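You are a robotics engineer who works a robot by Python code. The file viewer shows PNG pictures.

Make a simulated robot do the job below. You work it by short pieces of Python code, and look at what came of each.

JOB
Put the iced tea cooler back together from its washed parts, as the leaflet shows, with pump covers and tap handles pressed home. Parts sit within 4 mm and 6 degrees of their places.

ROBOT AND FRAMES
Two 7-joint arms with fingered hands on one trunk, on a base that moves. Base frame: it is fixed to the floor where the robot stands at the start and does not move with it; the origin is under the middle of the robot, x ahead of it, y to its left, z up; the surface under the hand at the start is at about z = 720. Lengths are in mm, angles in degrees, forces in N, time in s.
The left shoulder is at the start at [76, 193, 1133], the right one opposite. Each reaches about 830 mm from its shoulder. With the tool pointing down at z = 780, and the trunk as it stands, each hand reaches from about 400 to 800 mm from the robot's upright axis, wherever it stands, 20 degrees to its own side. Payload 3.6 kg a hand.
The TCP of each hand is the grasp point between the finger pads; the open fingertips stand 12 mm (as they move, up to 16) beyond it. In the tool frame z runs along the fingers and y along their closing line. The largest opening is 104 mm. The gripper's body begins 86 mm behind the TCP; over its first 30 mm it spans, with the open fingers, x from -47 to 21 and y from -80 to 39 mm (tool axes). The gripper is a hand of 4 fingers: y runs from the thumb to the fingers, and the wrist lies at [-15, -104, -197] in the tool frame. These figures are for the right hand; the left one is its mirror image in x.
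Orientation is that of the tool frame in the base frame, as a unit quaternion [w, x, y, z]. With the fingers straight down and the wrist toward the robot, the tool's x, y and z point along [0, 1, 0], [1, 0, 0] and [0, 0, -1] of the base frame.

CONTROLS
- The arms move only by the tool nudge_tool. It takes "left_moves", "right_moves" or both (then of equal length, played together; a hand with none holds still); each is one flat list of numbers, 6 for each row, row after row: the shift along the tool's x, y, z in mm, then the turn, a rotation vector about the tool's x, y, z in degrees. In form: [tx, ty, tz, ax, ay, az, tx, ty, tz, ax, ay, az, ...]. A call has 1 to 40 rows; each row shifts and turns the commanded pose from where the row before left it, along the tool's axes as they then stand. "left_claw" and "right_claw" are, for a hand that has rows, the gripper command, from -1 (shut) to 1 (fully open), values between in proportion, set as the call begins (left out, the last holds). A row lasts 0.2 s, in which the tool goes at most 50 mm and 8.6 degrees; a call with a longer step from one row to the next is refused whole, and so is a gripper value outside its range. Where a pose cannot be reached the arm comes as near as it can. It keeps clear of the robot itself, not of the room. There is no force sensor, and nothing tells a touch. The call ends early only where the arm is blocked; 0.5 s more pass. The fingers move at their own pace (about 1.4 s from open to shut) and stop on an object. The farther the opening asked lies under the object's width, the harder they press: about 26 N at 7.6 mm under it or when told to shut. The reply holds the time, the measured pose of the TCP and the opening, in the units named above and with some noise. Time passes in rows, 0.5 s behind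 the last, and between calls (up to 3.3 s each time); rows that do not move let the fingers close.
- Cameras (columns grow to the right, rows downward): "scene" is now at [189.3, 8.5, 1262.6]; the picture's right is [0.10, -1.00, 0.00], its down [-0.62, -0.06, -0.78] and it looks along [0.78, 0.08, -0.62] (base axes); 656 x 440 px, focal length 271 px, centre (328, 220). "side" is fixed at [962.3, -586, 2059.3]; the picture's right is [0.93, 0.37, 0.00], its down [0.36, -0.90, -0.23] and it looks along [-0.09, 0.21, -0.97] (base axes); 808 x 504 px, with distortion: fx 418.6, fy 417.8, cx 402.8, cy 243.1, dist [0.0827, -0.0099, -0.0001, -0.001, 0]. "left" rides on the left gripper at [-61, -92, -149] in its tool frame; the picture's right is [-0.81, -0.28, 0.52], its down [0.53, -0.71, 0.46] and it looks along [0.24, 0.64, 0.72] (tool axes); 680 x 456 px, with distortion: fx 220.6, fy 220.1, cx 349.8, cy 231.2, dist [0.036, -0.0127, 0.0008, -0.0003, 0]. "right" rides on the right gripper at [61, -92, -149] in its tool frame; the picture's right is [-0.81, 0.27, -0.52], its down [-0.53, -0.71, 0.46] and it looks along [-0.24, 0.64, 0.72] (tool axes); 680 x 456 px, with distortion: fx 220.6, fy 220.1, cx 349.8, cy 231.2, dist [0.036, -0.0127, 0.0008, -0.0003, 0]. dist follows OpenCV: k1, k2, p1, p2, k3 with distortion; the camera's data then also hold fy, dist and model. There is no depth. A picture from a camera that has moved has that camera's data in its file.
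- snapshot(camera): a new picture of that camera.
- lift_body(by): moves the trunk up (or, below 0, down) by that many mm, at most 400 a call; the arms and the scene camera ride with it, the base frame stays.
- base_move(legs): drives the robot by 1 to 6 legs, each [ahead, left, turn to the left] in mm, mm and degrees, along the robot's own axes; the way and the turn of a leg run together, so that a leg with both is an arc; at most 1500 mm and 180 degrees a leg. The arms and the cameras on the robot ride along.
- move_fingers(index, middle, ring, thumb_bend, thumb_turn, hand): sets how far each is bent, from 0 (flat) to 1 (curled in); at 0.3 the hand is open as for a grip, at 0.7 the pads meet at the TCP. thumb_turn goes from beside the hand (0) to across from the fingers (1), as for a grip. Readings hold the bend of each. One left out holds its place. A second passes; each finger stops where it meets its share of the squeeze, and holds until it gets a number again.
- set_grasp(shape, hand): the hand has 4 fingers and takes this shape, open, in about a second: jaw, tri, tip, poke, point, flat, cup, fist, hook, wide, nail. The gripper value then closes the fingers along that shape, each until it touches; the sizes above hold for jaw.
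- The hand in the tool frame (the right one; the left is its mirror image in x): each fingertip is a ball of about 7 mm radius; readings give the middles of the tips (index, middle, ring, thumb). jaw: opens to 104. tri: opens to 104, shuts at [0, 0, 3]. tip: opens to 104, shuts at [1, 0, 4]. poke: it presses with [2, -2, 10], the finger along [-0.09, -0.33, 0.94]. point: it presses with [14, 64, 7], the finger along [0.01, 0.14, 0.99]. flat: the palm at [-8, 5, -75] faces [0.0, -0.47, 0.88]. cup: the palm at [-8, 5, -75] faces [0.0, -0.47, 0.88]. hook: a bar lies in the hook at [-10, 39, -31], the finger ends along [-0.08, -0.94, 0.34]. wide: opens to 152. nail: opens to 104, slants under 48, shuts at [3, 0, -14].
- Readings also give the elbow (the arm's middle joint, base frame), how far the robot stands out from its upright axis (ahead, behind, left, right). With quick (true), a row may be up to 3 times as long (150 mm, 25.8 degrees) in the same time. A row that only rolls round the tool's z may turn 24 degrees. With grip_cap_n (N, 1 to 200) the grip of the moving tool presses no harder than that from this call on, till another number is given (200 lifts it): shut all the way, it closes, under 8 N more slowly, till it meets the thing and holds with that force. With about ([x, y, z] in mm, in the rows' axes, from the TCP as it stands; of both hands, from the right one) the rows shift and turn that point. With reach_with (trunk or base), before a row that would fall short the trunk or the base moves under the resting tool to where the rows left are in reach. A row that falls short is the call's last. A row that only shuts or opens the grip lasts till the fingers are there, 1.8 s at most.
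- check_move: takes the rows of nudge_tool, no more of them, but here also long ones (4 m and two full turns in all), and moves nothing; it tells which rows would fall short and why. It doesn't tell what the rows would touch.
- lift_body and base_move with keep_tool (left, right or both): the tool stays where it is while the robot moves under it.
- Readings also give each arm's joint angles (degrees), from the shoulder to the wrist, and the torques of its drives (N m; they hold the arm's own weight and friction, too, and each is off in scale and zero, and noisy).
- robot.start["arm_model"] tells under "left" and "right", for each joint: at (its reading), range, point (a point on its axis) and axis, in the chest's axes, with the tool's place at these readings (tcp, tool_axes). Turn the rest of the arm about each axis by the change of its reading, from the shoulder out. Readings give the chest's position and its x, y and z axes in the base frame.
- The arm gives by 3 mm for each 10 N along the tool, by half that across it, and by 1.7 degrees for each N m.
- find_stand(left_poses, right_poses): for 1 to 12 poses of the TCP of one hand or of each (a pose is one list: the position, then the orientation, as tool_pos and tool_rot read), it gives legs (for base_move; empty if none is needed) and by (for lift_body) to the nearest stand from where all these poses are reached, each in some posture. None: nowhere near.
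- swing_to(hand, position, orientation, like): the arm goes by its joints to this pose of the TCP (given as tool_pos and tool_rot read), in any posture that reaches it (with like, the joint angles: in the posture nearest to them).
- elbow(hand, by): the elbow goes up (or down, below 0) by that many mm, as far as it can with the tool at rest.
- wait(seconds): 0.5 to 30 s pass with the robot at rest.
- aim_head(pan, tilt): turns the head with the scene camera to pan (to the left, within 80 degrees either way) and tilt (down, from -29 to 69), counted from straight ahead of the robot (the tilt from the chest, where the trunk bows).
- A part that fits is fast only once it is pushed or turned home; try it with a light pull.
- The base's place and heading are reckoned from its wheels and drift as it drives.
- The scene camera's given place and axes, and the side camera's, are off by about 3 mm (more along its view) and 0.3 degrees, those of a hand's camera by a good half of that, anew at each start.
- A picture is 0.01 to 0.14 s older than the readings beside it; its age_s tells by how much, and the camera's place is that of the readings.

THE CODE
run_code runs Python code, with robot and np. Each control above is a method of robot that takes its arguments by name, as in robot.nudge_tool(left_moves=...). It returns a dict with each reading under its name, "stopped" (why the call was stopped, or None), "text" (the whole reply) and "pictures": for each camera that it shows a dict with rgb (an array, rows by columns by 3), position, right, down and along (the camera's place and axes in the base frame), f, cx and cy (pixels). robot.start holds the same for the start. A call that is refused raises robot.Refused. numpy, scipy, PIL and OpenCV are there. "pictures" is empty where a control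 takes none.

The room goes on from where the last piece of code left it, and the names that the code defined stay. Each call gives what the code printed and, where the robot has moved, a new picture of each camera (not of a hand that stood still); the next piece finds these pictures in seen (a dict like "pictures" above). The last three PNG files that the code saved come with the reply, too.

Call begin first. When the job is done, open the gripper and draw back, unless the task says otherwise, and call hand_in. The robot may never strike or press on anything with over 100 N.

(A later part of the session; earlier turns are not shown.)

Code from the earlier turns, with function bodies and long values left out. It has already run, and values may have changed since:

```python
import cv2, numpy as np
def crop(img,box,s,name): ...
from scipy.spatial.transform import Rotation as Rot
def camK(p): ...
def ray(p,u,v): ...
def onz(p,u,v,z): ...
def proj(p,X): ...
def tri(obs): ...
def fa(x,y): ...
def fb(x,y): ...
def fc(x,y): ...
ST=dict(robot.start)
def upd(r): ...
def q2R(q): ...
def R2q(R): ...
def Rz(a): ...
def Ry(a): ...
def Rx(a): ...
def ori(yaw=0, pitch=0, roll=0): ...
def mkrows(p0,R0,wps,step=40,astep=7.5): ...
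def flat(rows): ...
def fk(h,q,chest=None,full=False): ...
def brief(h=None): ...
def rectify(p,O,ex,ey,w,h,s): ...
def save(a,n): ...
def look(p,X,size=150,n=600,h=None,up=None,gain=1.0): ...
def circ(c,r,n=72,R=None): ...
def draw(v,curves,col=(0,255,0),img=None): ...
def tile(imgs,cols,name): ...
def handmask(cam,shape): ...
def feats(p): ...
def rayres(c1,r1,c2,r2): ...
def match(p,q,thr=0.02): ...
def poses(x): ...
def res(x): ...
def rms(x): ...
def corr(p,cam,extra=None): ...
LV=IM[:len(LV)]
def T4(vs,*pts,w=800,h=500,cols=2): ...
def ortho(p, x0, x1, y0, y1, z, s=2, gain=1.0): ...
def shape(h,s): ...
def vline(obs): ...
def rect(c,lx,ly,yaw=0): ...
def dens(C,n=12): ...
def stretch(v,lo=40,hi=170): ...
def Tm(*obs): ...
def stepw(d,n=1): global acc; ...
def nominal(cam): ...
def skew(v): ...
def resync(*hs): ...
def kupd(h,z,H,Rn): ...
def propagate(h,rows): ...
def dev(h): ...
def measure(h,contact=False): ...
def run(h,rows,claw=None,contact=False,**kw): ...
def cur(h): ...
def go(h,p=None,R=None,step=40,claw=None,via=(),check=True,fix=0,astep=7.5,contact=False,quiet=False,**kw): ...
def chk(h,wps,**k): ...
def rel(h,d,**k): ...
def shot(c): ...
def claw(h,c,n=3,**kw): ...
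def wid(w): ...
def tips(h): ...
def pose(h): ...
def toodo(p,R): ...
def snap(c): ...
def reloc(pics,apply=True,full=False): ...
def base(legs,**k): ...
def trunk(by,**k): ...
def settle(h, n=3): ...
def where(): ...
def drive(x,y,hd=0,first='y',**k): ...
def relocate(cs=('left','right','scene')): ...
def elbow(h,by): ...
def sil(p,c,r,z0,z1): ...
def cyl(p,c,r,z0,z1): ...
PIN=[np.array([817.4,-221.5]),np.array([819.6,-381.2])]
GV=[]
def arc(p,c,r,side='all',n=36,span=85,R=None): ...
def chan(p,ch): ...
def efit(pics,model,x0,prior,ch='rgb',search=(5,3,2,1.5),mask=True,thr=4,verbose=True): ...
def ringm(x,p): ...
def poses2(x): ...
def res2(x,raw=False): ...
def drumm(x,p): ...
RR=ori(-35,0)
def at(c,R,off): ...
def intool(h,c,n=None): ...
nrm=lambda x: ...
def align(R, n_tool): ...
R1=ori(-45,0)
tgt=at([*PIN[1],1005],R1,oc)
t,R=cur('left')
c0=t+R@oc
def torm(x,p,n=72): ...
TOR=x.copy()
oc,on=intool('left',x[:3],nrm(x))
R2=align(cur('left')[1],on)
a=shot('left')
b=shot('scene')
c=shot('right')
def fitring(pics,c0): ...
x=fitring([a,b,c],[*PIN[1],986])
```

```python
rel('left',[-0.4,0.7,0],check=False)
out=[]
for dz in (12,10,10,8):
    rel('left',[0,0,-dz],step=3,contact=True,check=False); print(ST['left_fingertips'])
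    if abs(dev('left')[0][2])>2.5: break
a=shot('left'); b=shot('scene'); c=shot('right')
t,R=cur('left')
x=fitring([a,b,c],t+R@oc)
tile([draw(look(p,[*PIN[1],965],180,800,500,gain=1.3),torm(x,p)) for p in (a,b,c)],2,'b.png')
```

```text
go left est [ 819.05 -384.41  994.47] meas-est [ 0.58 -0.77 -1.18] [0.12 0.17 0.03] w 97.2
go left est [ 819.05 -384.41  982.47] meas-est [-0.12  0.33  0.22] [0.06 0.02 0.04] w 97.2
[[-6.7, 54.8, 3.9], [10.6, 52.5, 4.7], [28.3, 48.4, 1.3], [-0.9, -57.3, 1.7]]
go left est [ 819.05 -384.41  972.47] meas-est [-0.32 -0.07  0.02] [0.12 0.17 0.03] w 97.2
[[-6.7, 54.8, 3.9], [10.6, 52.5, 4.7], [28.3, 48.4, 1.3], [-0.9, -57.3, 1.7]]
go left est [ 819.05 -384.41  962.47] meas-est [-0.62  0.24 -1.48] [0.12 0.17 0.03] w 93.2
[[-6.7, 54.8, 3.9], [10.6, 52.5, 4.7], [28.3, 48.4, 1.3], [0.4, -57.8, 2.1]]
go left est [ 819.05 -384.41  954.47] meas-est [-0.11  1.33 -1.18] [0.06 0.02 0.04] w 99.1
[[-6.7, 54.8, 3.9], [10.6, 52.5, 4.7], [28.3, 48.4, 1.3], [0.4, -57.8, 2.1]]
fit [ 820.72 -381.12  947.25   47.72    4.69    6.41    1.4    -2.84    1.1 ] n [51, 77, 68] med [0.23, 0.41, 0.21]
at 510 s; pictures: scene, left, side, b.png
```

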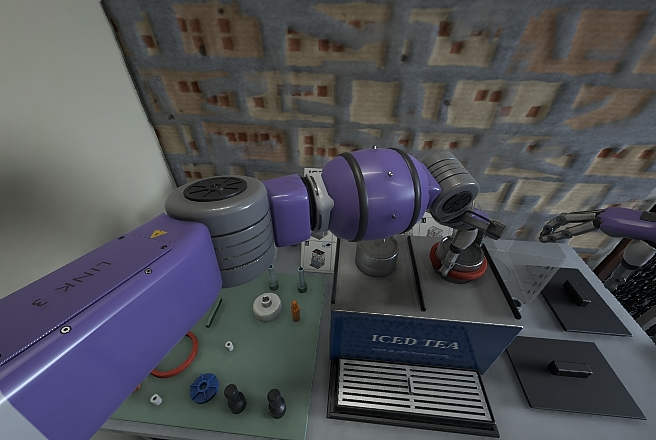

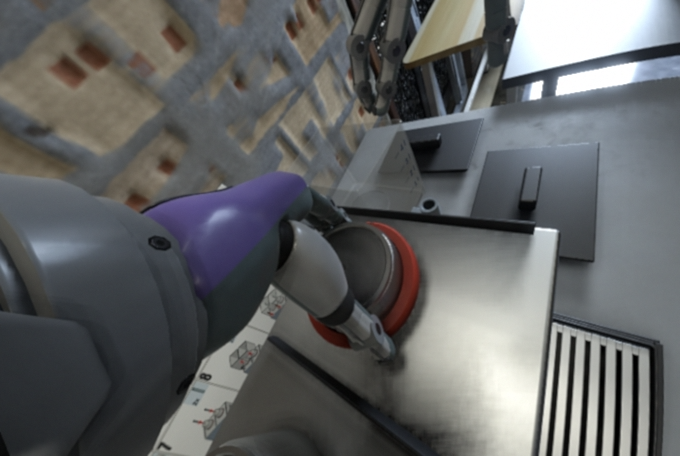

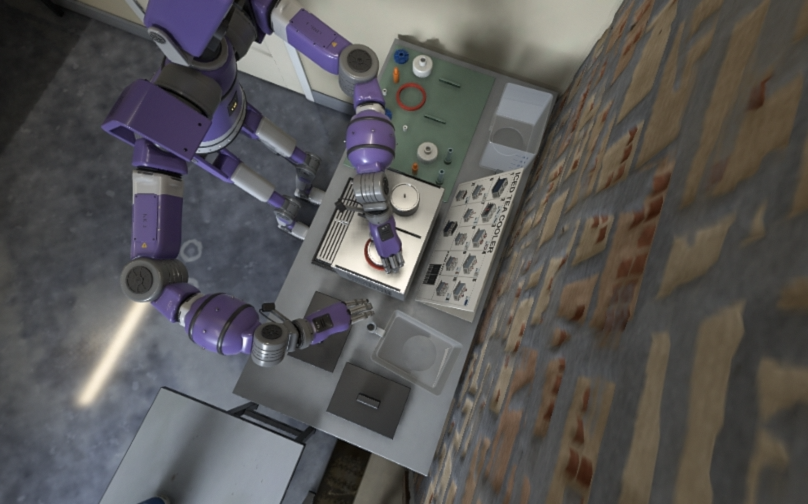

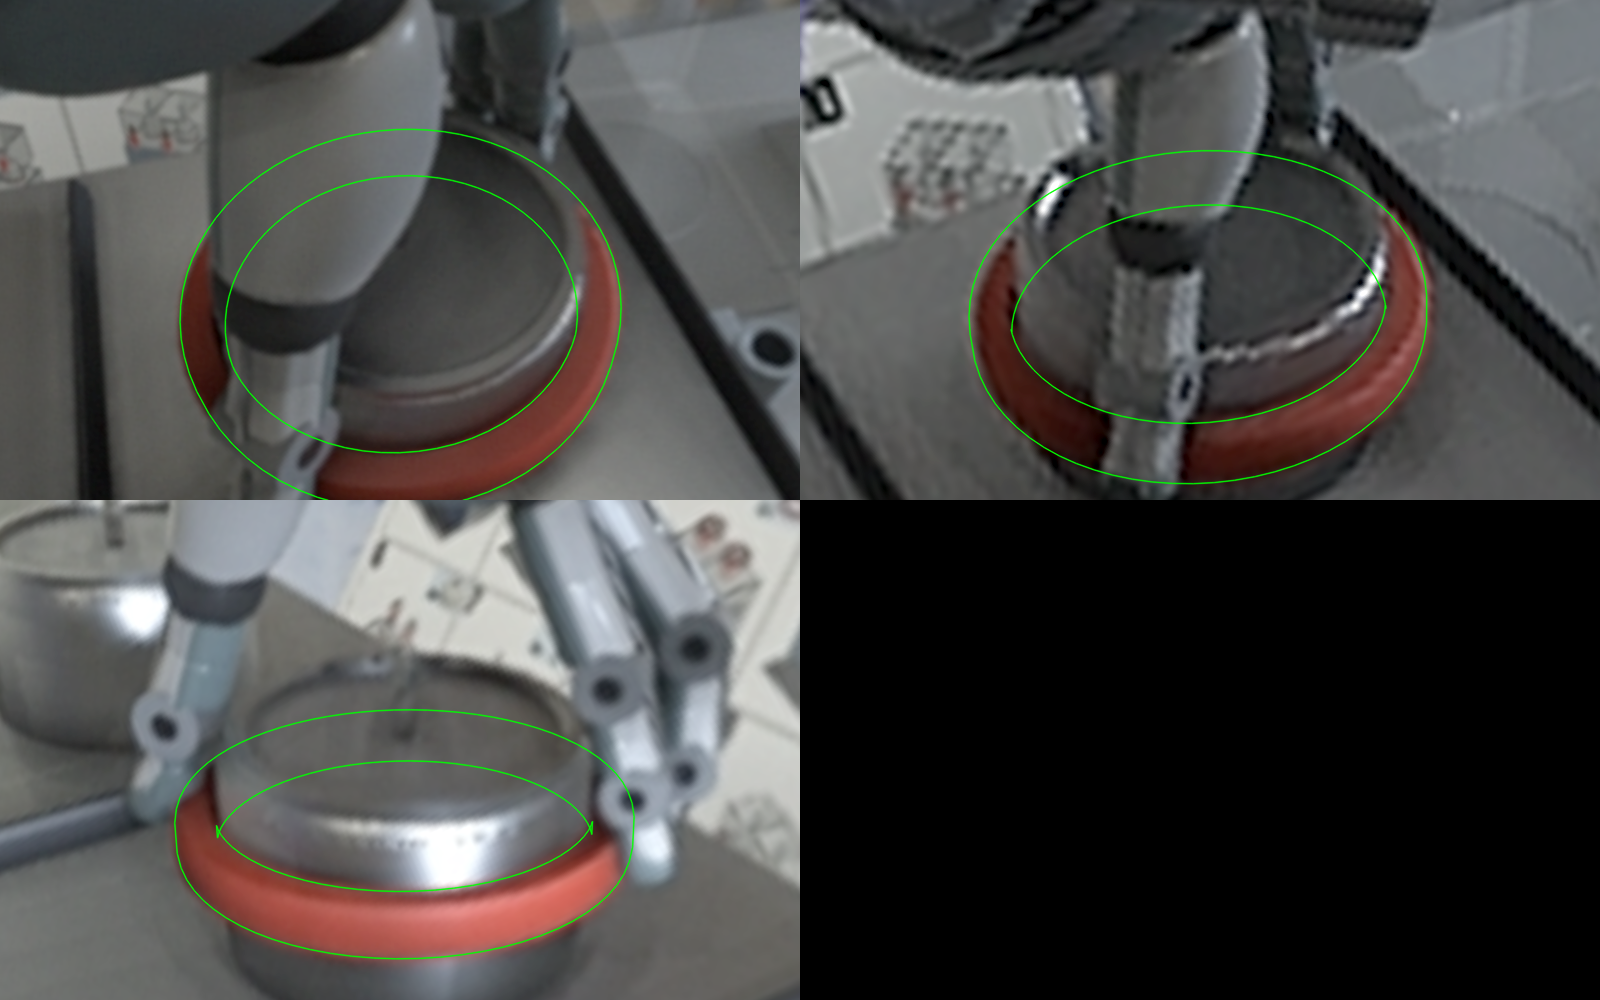

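```python
for dz in (6,5,4):
    rel('left',[0,0,-dz],step=2.5,contact=True,check=False); print(ST['left_fingertips'])
    if abs(dev('left')[0][2])>2.2: break
c1=shot('right')
claw('left',0.65,3,contact=True); print(ST['left_fingertips'])
go('left',cur('left')[0]+[0,0,90],step=15)
a=shot('left'); b=shot('scene'); c=shot('right')
x=fitring([a,b,c],[*PIN[1],926])
tile([draw(look(p,[*PIN[1],945],180,800,500,gain=1.3),torm(x,p)) for p in (a,b,c)]+[look(c1,[*PIN[1],945],180,800,500,gain=1.3)],2,'b.png')
```

```text
go left est [ 819.05 -384.41  948.47] meas-est [-0.42 -0.17  0.12] [0.06 0.02 0.04] w 96.7
[[-6.7, 54.8, 3.9], [10.6, 52.5, 4.7], [28.3, 48.4, 1.3], [-1.4, -57.9, 1.0]]
go left est [ 819.05 -384.41  943.47] meas-est [ 0.08 -0.57  1.82] [ 0.01  0.12 -0.07] w 94.6
[[-5.6, 54.4, 3.7], [10.6, 52.5, 4.7], [28.3, 48.4, 1.3], [-1.4, -57.9, 1.0]]
go left est [ 819.05 -384.41  939.47] meas-est [-0.52 -0.07  2.82] [-0.05 -0.03 -0.21] w 94.5
[[-5.6, 54.4, 3.7], [10.6, 52.5, 4.7], [28.3, 48.4, 1.3], [-1.4, -57.9, 1.0]]
[[-5.9, 69.0, -3.9], [11.6, 70.4, -3.2], [28.3, 69.6, -5.4], [0.7, -69.7, -4.2]]
go left est [ 818.03 -383.96 1029.24] meas-est [-1.09  0.49 -0.25] [ 0.05  0.01 -0.17] w 125.9
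fit [ 821.41 -382.06  927.11   47.74    4.62    6.37    1.4     0.69   -2.78] n [44, 80, 79] med [0.2, 0.24, 0.22]
at 519 s; pictures: scene, left, side, b.png
```

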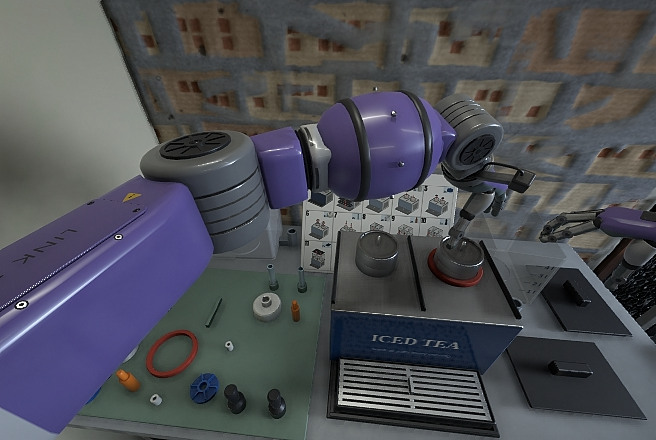

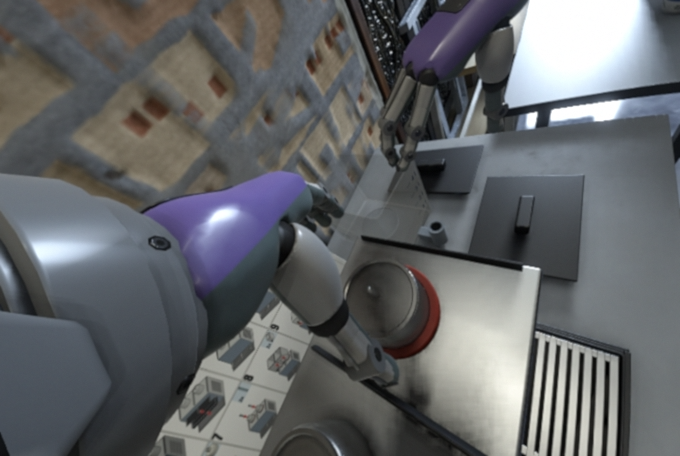

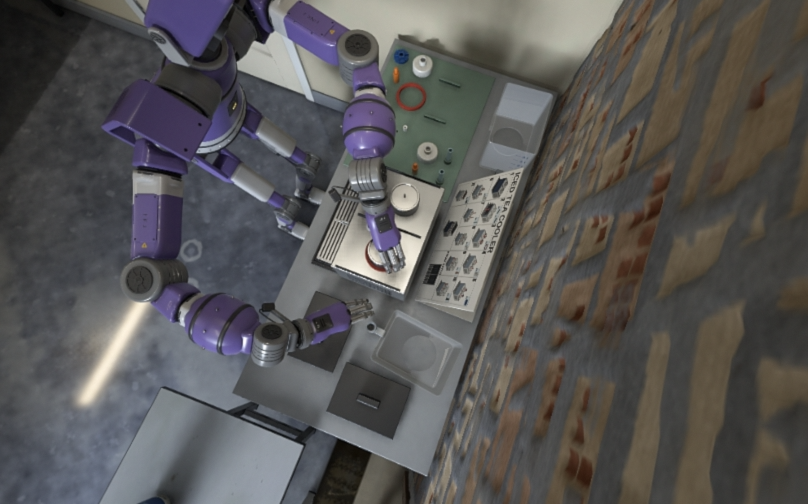

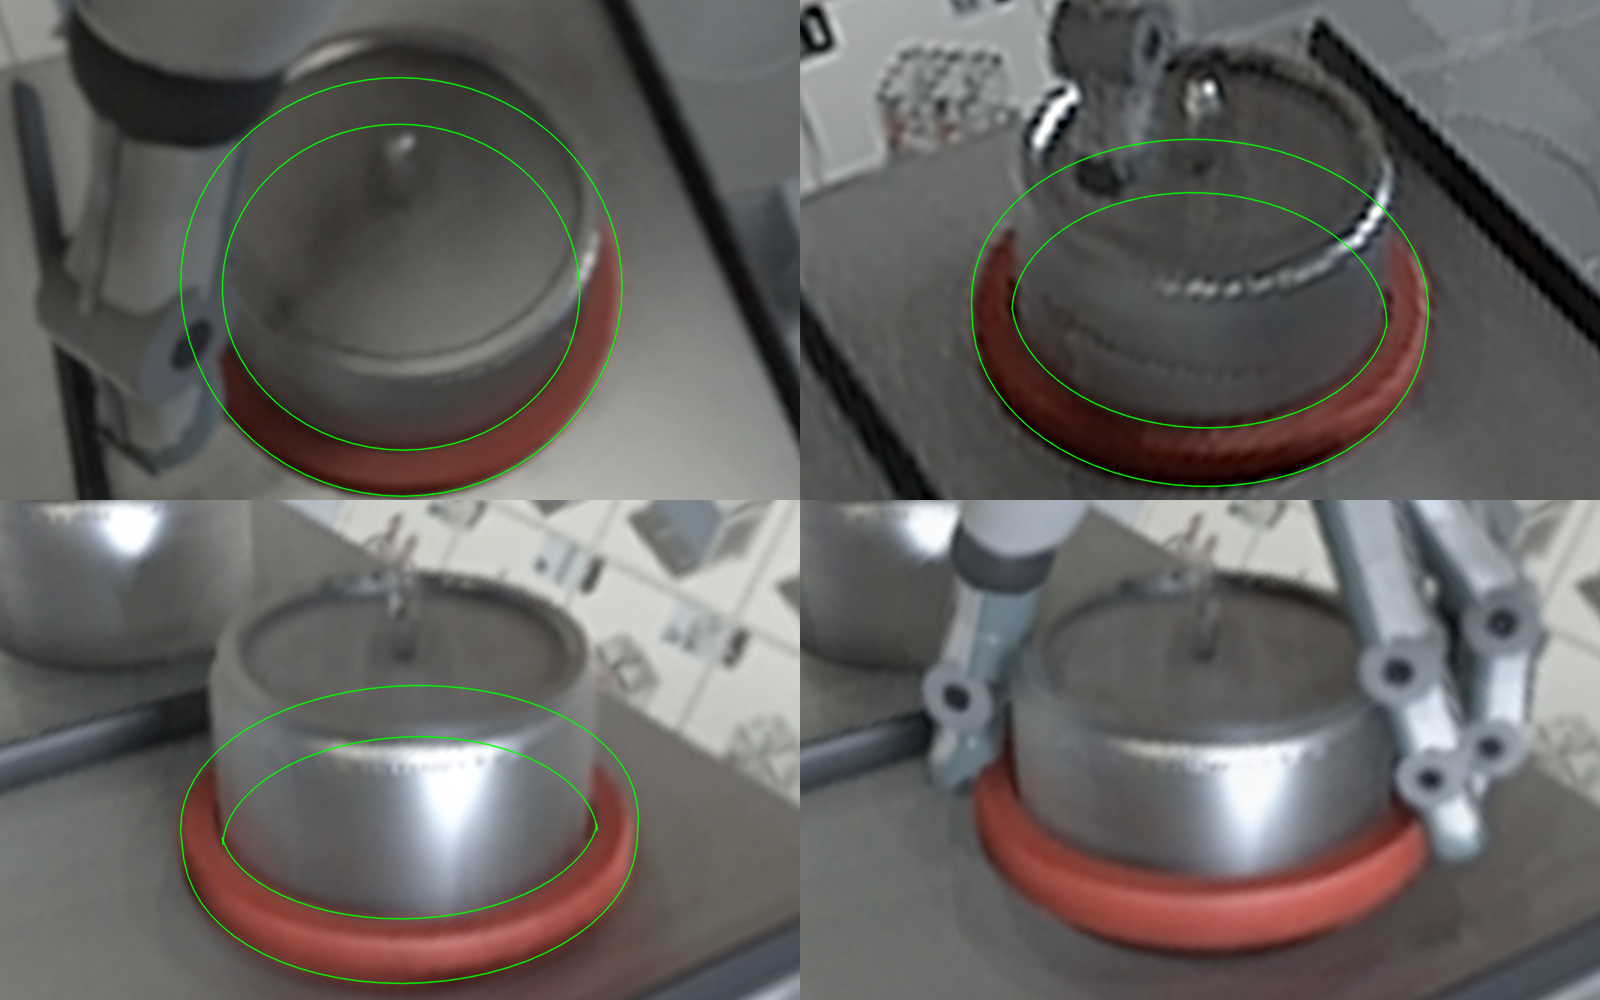

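```python
RR=ori(0,0)
g=at([669.9,208.8,0],RR,[3,0,0])
go('left',[g[0],g[1],850],RR,claw=0.6,via=[([780,-100,1040],ori(-30,0)),([g[0]+20,g[1],950],RR)])
go('left',[g[0],g[1],760],RR,fix=1,step=20)
print(tips('left'))
go('left',[g[0],g[1],734.3],RR,step=6,check=False)
claw('left',-1,6,grip_cap_n=12,contact=True); print(ST['left_gripper_width'],ST['left_fingertips'],dev('left'))
rel('left',[0,0,25],step=4)
print(ST['left_gripper_width'],ST['left_fingertips'])
a=shot('left'); b=shot('scene')
t,R=cur('left')
x=fitring([a,b],t+R@oc)
tile([draw(look(p,x[:3],220,800,500,gain=1.3),torm(x,p)) for p in (a,b)],2,'a.png')
```

```text
go left est [670.18 205.33 848.55] meas-est [ 0.09 -0.07 -0.26] [-0.13  0.07  0.07] w 122.6
go left est [670.07 205.68 759.93] meas-est [ 0.2  -0.31 -0.13] [ 0.23 -0.23 -0.12] w 122.6
[[736.77 200.02 761.93]
 [738.18 216.32 761.06]
 [737.89 233.71 764.98]
 [602.17 206.03 762.81]]
go left est [670.36 205.83 734.76] meas-est [0.91 0.13 0.93] [-0.12  0.01 -0.  ] w 122.6
95.5 [[-6.4, 55.5, 4.0], [10.7, 54.0, 4.0], [28.3, 50.4, -0.3], [-0.4, -58.3, 1.8]] (array([1.21, 0.72, 1.23]), array([-0.04, -0.07, -0.  ]))
go left est [670.96 206.31 760.02] meas-est [1.32 1.05 0.57] [ 0.03  0.01 -0.  ] w 98.5
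98.5 [[-5.8, 53.7, 4.0], [10.7, 54.0, 4.0], [27.9, 50.9, 1.4], [0.1, -58.4, 2.4]]
fit [669.68 211.36 752.66  47.75   4.69   6.39   1.4    1.68   1.12] n [89, 102] med [0.21, 0.4]
at 533 s; pictures: scene, left, side, a.png
```

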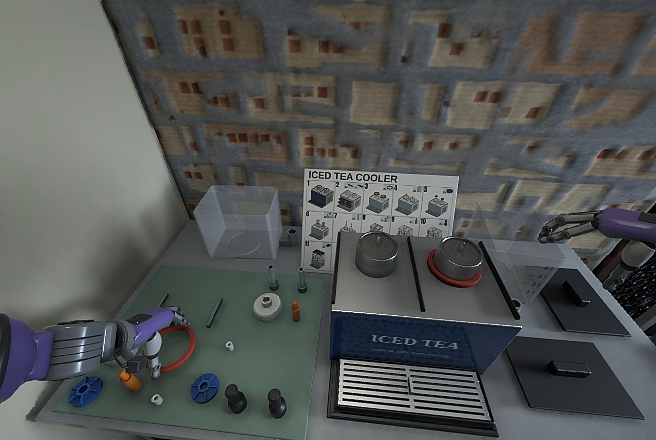

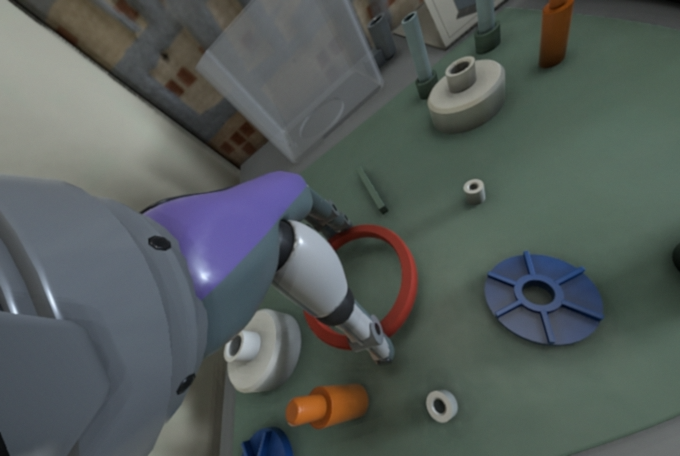

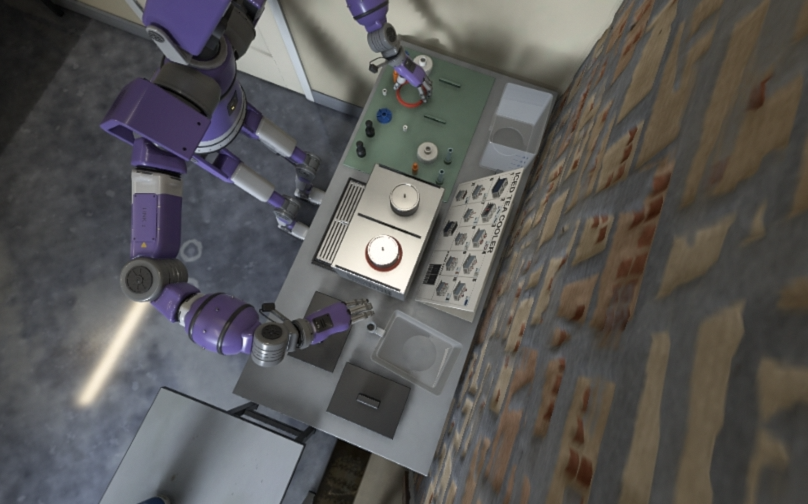

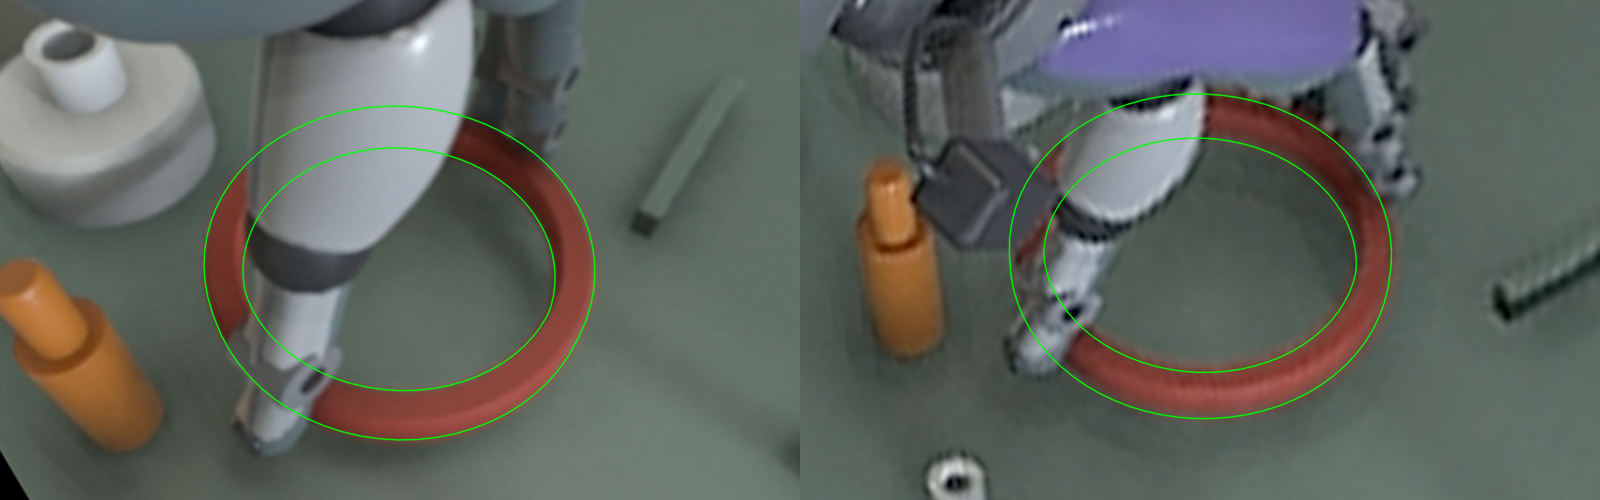

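```python
oc,on=intool('left',x[:3],nrm(x))
go('right',[800,-410,1035],ori(45,15),via=[([800,-570,1035],None)])
R1=ori(-40,0)
tgt=at([*PIN[0],1005],R1,oc)
go('left',tgt,R1,via=[([672,206,900],RR),([740,50,1040],ori(-15,0)),([tgt[0],tgt[1],1040],R1)],step=25,astep=5)
settle('left',1);settle('right',1)
for z in (1005,986):
    a=shot('left'); b=shot('scene'); c=shot('right')
    t,R=cur('left')
    x=fitring([a,b,c],t+R@oc)
    oc,on=intool('left',x[:3],nrm(x)); print(oc,on)
    R2=align(cur('left')[1],on) if z==1005 else cur('left')[1]
    go('left',at([*PIN[0],986],R2,oc),R2,step=8)
tile([draw(look(p,[*PIN[0],975],180,800,500,gain=1.3),torm(x,p)+[circ([*PIN[0],968],41)]) for p in (a,b,c)],2,'b.png')
```

```text
go right est [ 800.11 -411.05 1034.5 ] meas-est [ 0.04 -0.98 -0.42] [-0.08  0.13 -0.16] w 98.1
go left est [ 816.59 -226.77 1014.48] meas-est [ 0.3  -0.2   0.51] [ 0.06  0.02 -0.1 ] w 94.9
fit [ 817.96 -222.03 1006.57   47.71    4.66    6.37    1.4    -0.93    1.76] n [85, 117, 139] med [0.22, 0.23, 0.36]
[ 4.33 -1.35  7.  ] [ 0.03  0.01 -1.  ]
go left est [ 815.29 -225.48  992.83] meas-est [-0.39  1.01 -0.14] [-0.29  0.03  0.04] w 94.3
fit [ 817.72 -221.45  985.01   47.73    4.71    6.39    1.4    -1.11    0.57] n [72, 113, 138] med [0.22, 0.38, 0.22]
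[ 4.34 -0.89  7.92] [ 0.05  0.01 -1.  ]
go left est [ 814.72 -225.48  993.88] meas-est [-1.42  0.22  0.41] [-0.23  0.01  0.04] w 94.0
at 549 s; pictures: scene, right, left, side, b.png
```

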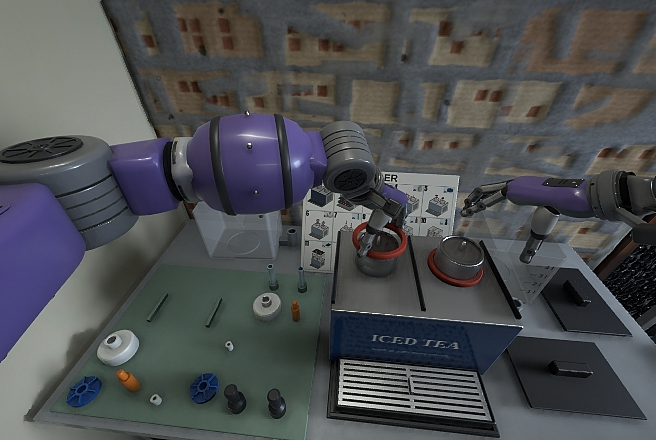

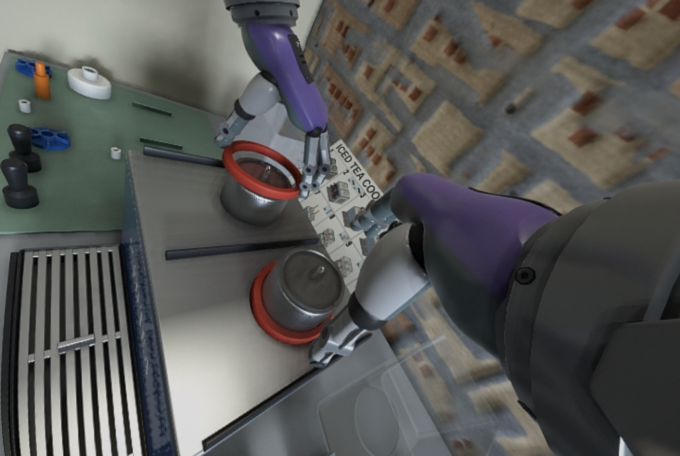

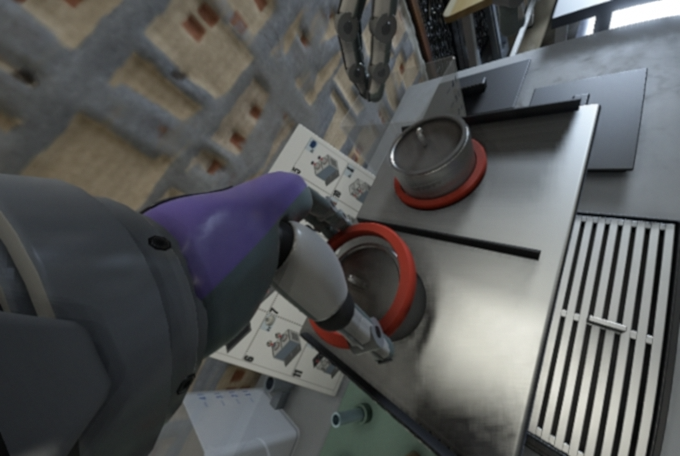

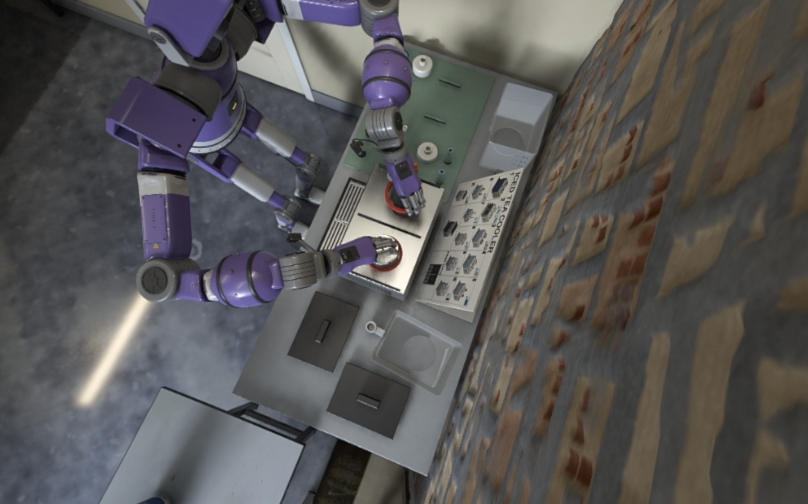

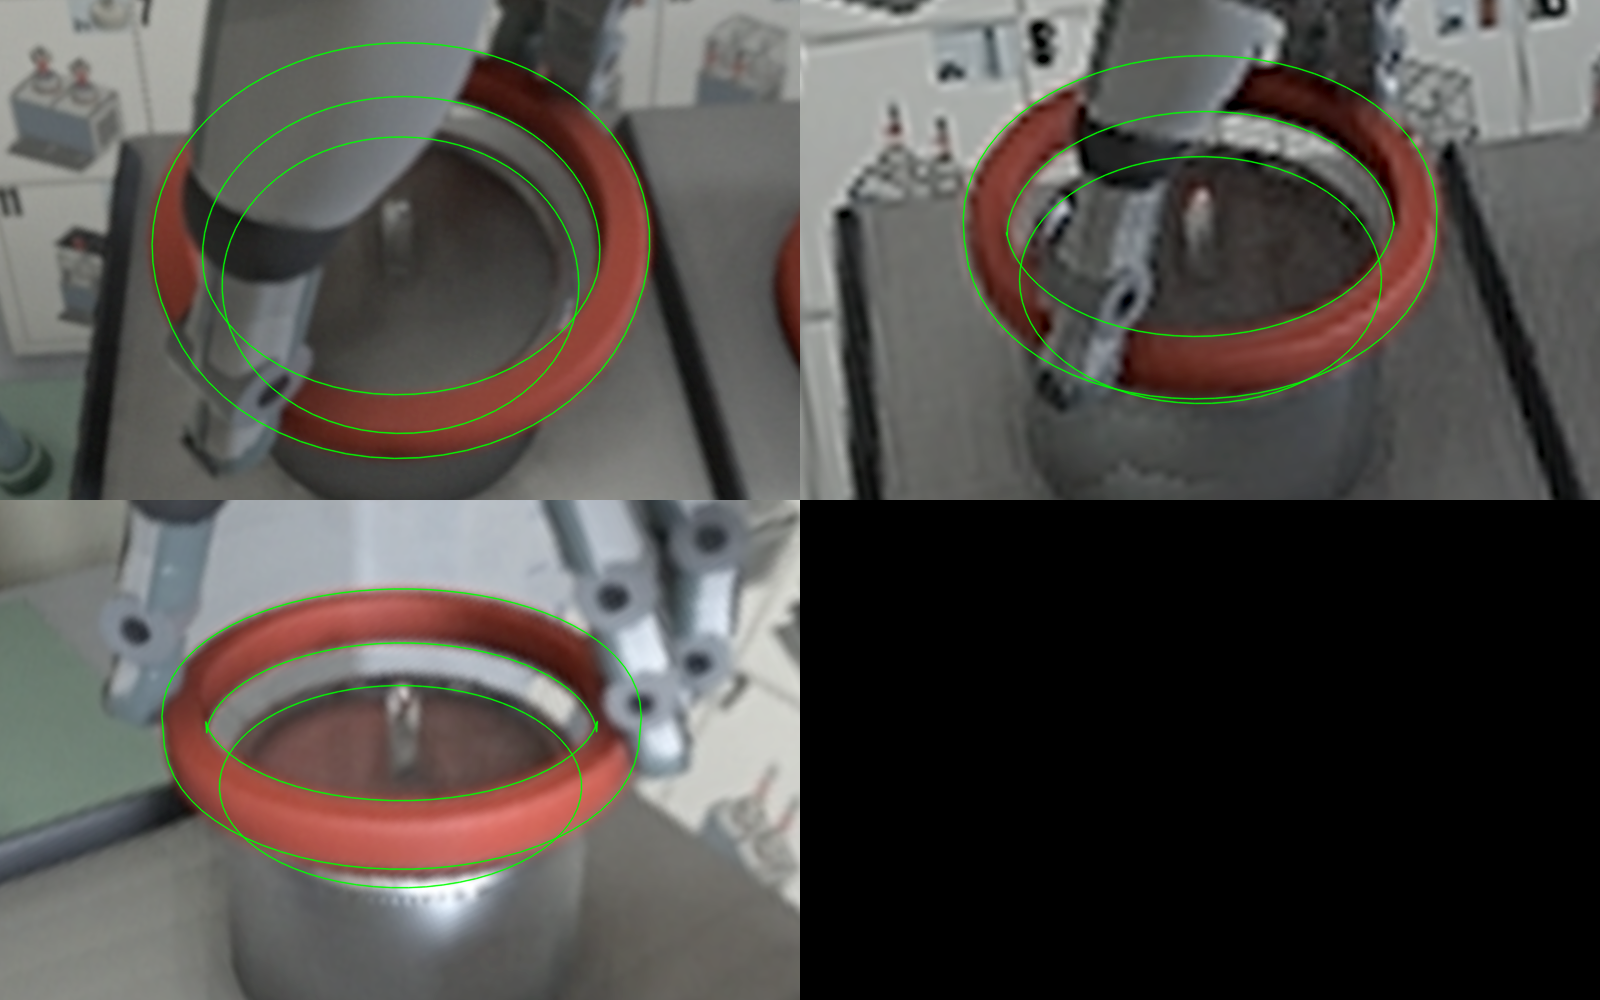

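```python
rel('left',[0.4,0,0],check=False)
okk=True
for dz in (12,10,10,8,6,5):
    rel('left',[0,0,-dz],step=3,contact=True,check=False)
    if abs(dev('left')[0][2])>2.5: break
print(ST['left_fingertips'])
c1=shot('right')
if cur('left')[0][2]<956:
    claw('left',0.65,3,contact=True)
    go('left',cur('left')[0]+[0,0,95],step=15)
a=shot('left'); b=shot('scene'); c=shot('right')
x=fitring([a,b,c],[*PIN[0],926])
tile([draw(look(p,[*PIN[0],945],180,800,500,gain=1.3),torm(x,p)) for p in (a,b,c)]+[look(c1,[*PIN[0],945],180,800,500,gain=1.3)],2,'b.png')
```

```text
go left est [ 815.1  -225.54  993.83] meas-est [-0.1  -0.22 -0.24] [-0.21  0.    0.13] w 93.9
go left est [ 815.1  -225.54  981.83] meas-est [-1.4  -1.22  0.86] [-0.05 -0.05 -0.08] w 93.9
go left est [ 815.1  -225.54  971.83] meas-est [ 0.4   0.28 -1.04] [-0.05 -0.05 -0.08] w 93.9
go left est [ 815.1  -225.54  961.83] meas-est [ 0.9  -0.13 -0.64] [-0.05 -0.05 -0.08] w 93.9
go left est [ 815.1  -225.54  953.83] meas-est [ 0.3  -1.22 -0.34] [-0.25  0.11  0.03] w 98.7
go left est [ 815.1  -225.54  947.83] meas-est [ 0.4  -1.42  2.46] [-0.31 -0.04  0.03] w 98.6
go left est [ 815.1  -225.54  942.83] meas-est [0.5  0.08 2.56] [-0.16 -0.1   0.03] w 98.4
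[[-5.6, 54.3, 3.6], [10.8, 54.1, 4.8], [28.6, 49.9, 1.1], [0.6, -57.9, 2.5]]
go left est [ 814.91 -226.27 1037.81] meas-est [-0.21 -0.8  -0.02] [-0.16  0.   -0.06] w 124.8
fit [ 818.78 -220.68  927.57   47.75    4.62    6.38    1.4     3.11   -1.54] n [62, 89, 74] med [0.51, 0.26, 0.22]
at 562 s; pictures: scene, left, side, b.png
```

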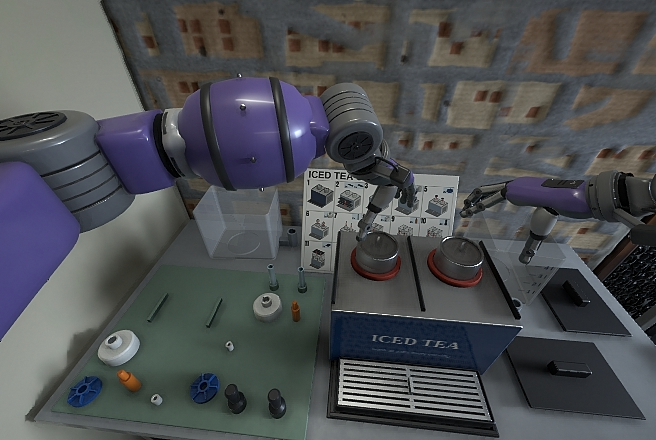

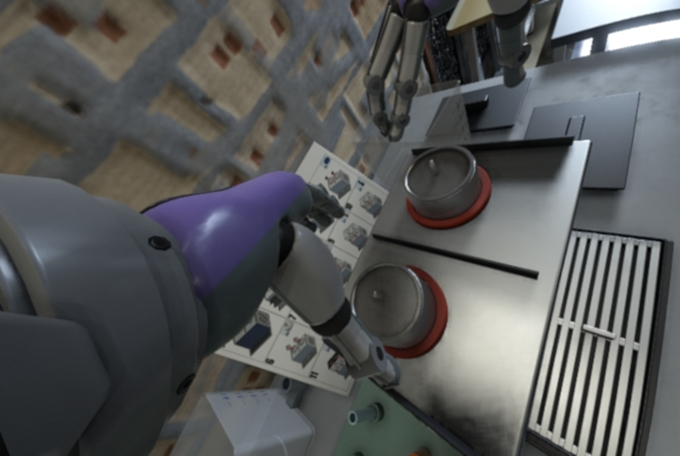

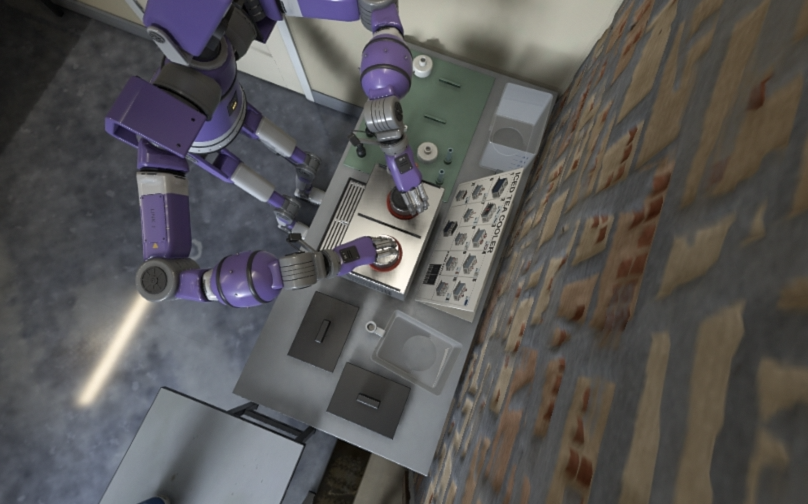

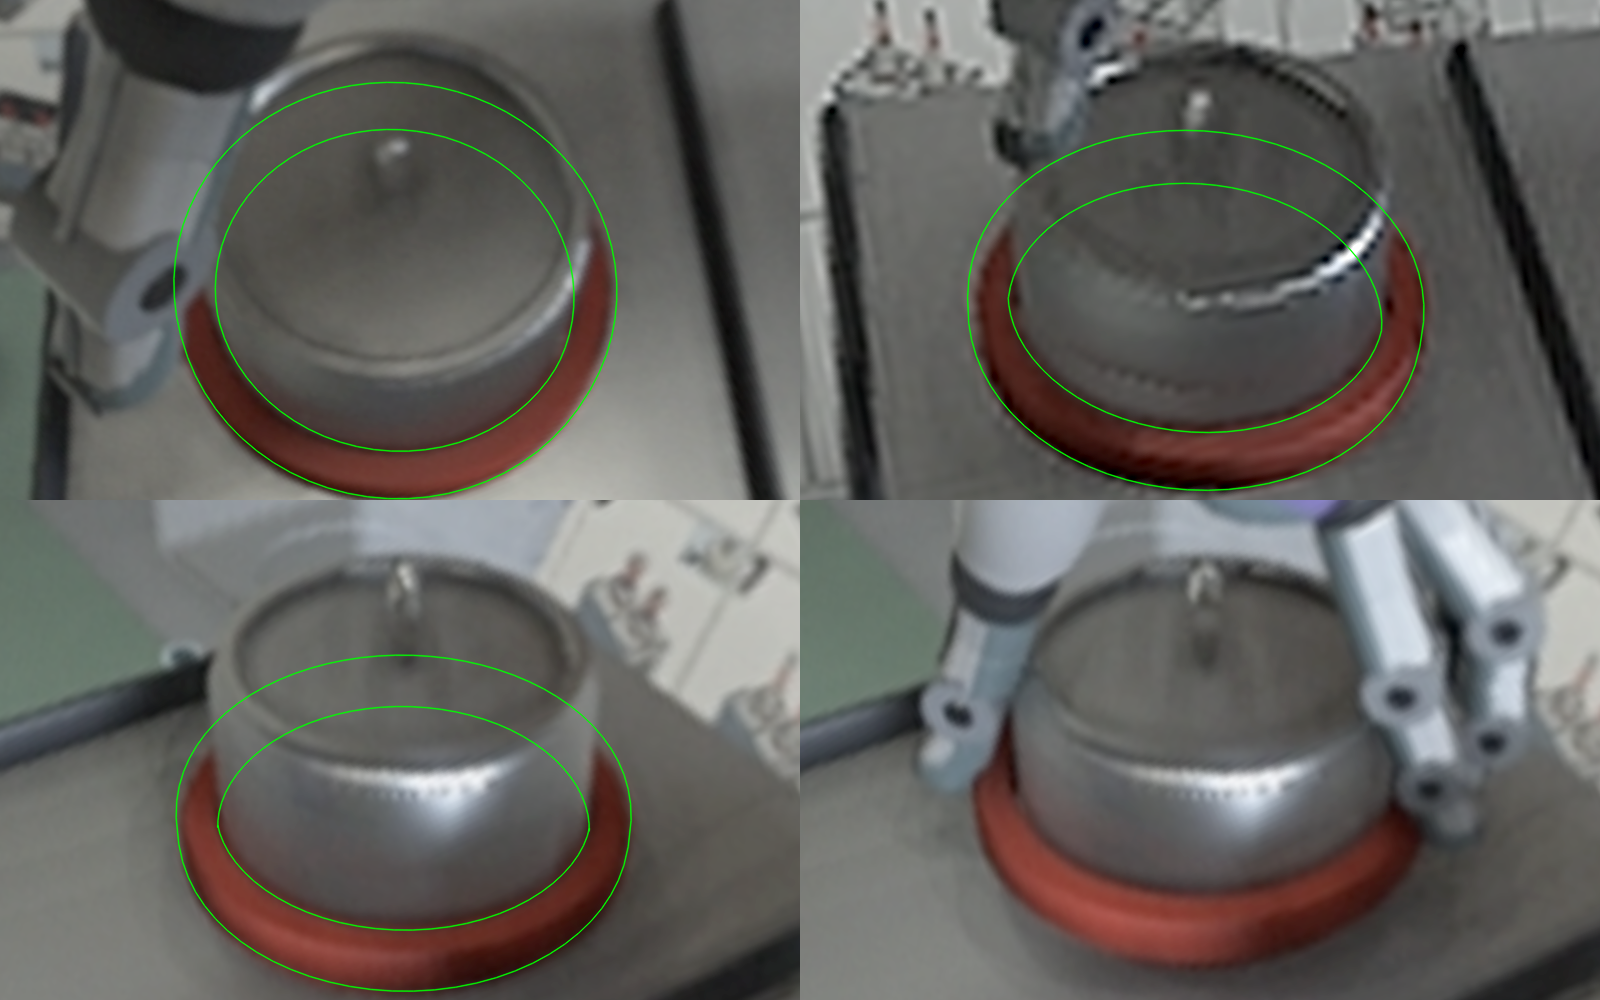

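```python
go('left',[740,50,1030],ori(-15,0))
shape('left','tri')
SV=[]
for pos,R in [([760,160,800],ori(-10,0)),([690,130,810],ori(-10,20)),([650,250,850],ori(0,0)),([610,200,850],ori(10,15))]:
    go('left',pos,R,quiet=True,claw=wid(40),via=[([pos[0],pos[1],max(pos[2],860)],R)]); settle('left',1); SV.append(shot('left'))
def silm(p,c0,R,r0,z0,r1,z1,n=8):
    # straight silhouette lines of a cone frustum, local frame R at c0
    cam=R.T@(p['position']-c0); D=np.hypot(cam[0],cam[1]); a0=np.arctan2(cam[1],cam[0]); out=[]
    k=(r1-r0)/(z1-z0); da=np.arccos(np.clip((r0+k*(cam[2]-z0))/D,-1,1))
    for sg in(1,-1):
        e=np.array([np.cos(a0+sg*da),np.sin(a0+sg*da),0])
        out.append(c0+np.linspace(e*r0+[0,0,z0],e*r1+[0,0,z1],n)@R.T)
    return out
def tiltR(x): return Rot.from_rotvec(np.radians([x[-2],x[-1],0])).as_matrix()
def slm(x,p):
    cx,cy,zt,H,ro,ri,ax,ay=x; R=tiltR(x); c=np.array([cx,cy,zt])
    return [arc(p,c,ro,'far',n=14,R=R),arc(p,c,ri,'all',n=10,R=R),arc(p,c-R[:,2]*H,ro,'near',n=12,span=70,R=R)]+silm(p,c,R,ro,-H,ro,0)
SL2=efit(SV[:2]+[GV[1],GV[3]],slm,[697,89,743.5,18,7,3.3,0,0],[5,5,5,3,1,1,.01,.01],'gray',search=(3,2,1.5))
SL1=efit(SV[2:]+[GV[3],LV[4]],slm,[579,188,743.5,18,7,3.3,0,0],[5,5,5,3,1,1,.01,.01],'gray',search=(3,2,1.5))
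tile([draw(look(p,x[:3]-[0,0,8],50,400),slm(x,p)) for p,x in zip(SV[:2]+[GV[1],GV[3]]+SV[2:]+[GV[3],LV[4]],[SL2]*4+[SL1]*4)],4,'a.png')
```

```text
go left est [ 740.18   49.18 1031.33] meas-est [ 0.13 -0.43  0.66] [-0.02 -0.1   0.12] w 124.8
fit [695.4   89.28 743.06  17.28   7.08   3.22   0.    -0.  ] n [55, 56, 18, 54] med [0.28, 0.3, 0.3, 0.32]
fit [577.85 190.02 740.21  17.58   7.18   3.2    0.     0.  ] n [59, 58, 50, 62] med [0.28, 0.15, 0.37, 0.25]
at 579 s; pictures: scene, left, side, a.png
```

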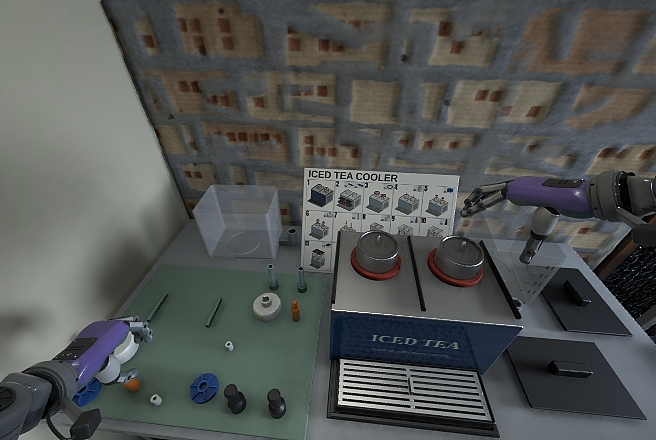

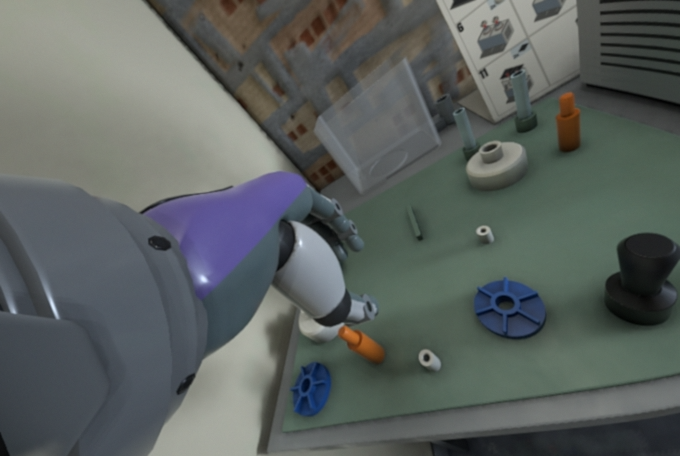

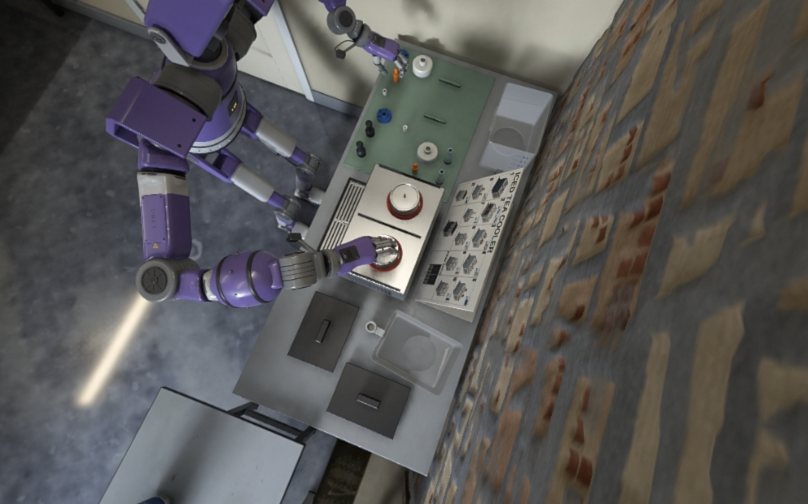

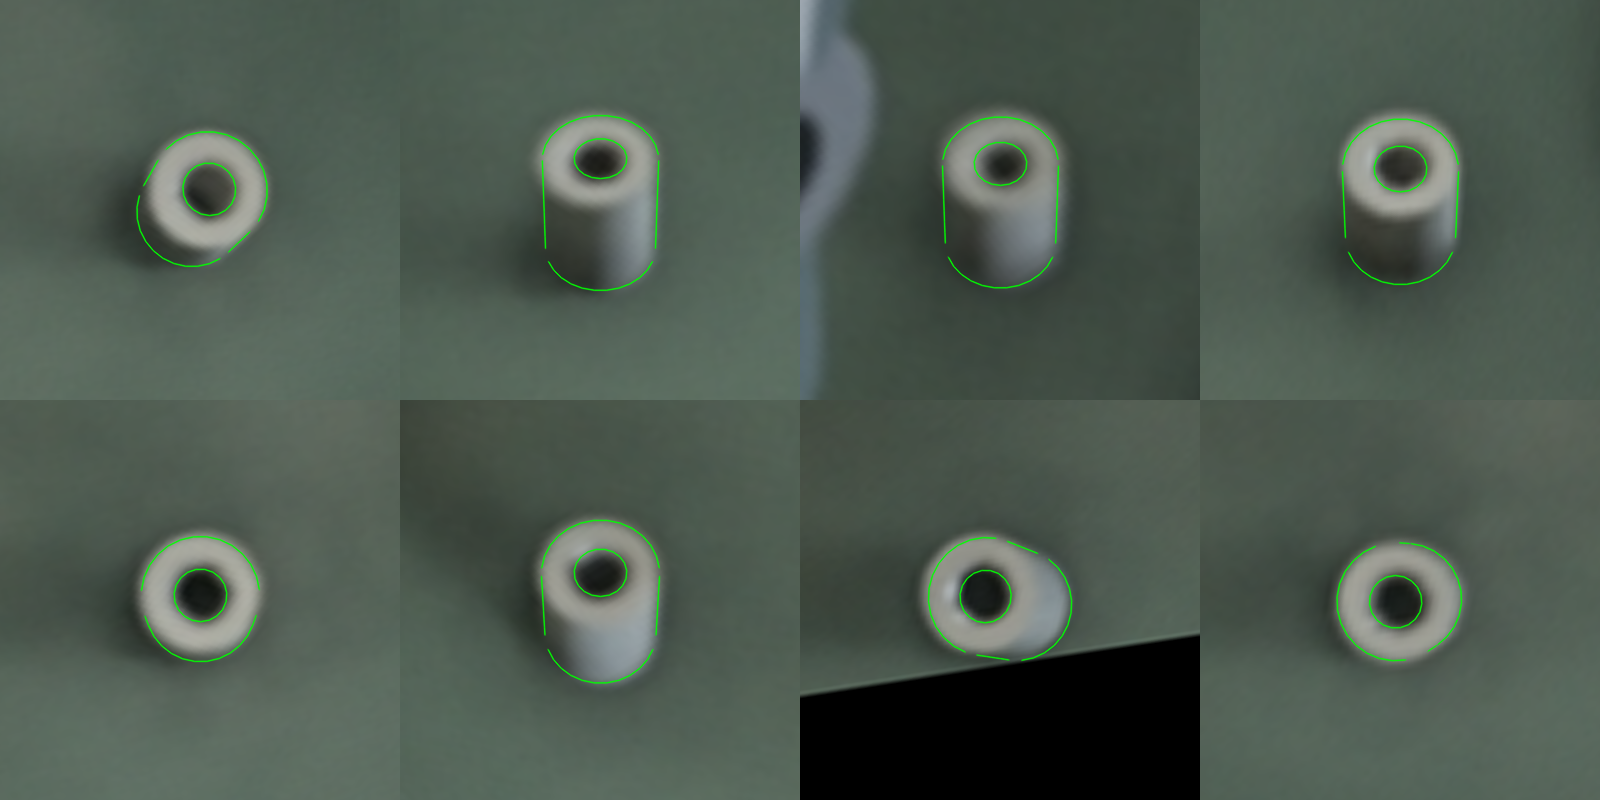

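```python
RS=ori(-35,3.5)
g=at([SL2[0],SL2[1],738.5],RS,[0,0.5,3.5])
go('left',g+[0,0,50],RS,claw=wid(26),via=[([g[0],g[1],870],RS)])
go('left',g+[0,0,22],RS,fix=1,step=15); settle('left',1)
print(ST['left_fingertips'])
go('left',g,RS,step=8)
a0=shot('left')
claw('left',-1,8,grip_cap_n=7,contact=True); print(ST['left_gripper_width'],ST['left_fingertips'],dev('left'))
a1=shot('left')
rel('left',[0,0,25],step=5)
print(ST['left_gripper_width'],ST['left_fingertips'])
a=shot('left'); b=shot('scene')
tile([look(a0,SL2[:3],70,500,gain=1.3),look(a1,SL2[:3],70,500,gain=1.3),look(a,SL2[:3]+[0,0,25],70,500,gain=1.3),look(b,SL2[:3]+[0,0,25],70,500,gain=1.3)],2,'a.png')
```

```text
go left est [695.8   90.61 790.87] meas-est [ 0.53  0.48 -0.58] [-0.04  0.07  0.09] w 23.4
go left est [694.94  89.27 764.1 ] meas-est [ 0.28 -0.89  0.29] [-0.04  0.1   0.13] w 23.4
[[-8.1, 19.8, 3.9], [9.1, 20.1, 3.8], [23.7, -7.4, -56.0], [0.8, -21.7, 3.2]]
go left est [694.82  89.12 742.14] meas-est [ 0.   -1.93  0.65] [ 0.02  0.01 -0.35] w 23.4
3.5 [[-7.8, 5.9, 2.6], [9.8, 11.5, 3.6], [24.5, -5.3, -64.1], [0.2, -10.8, 2.8]] (array([-0.16, -1.65,  0.78]), array([ 0.  , -0.01, -0.3 ]))
go left est [694.77  89.02 767.34] meas-est [-0.35 -0.03  0.45] [ 0.09  0.03 -0.22] w 4.2
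4.2 [[-8.4, 6.5, 3.1], [9.8, 11.5, 3.6], [24.5, -5.9, -62.8], [0.2, -10.8, 2.8]]
at 592 s; pictures: scene, left, side, a.png
```

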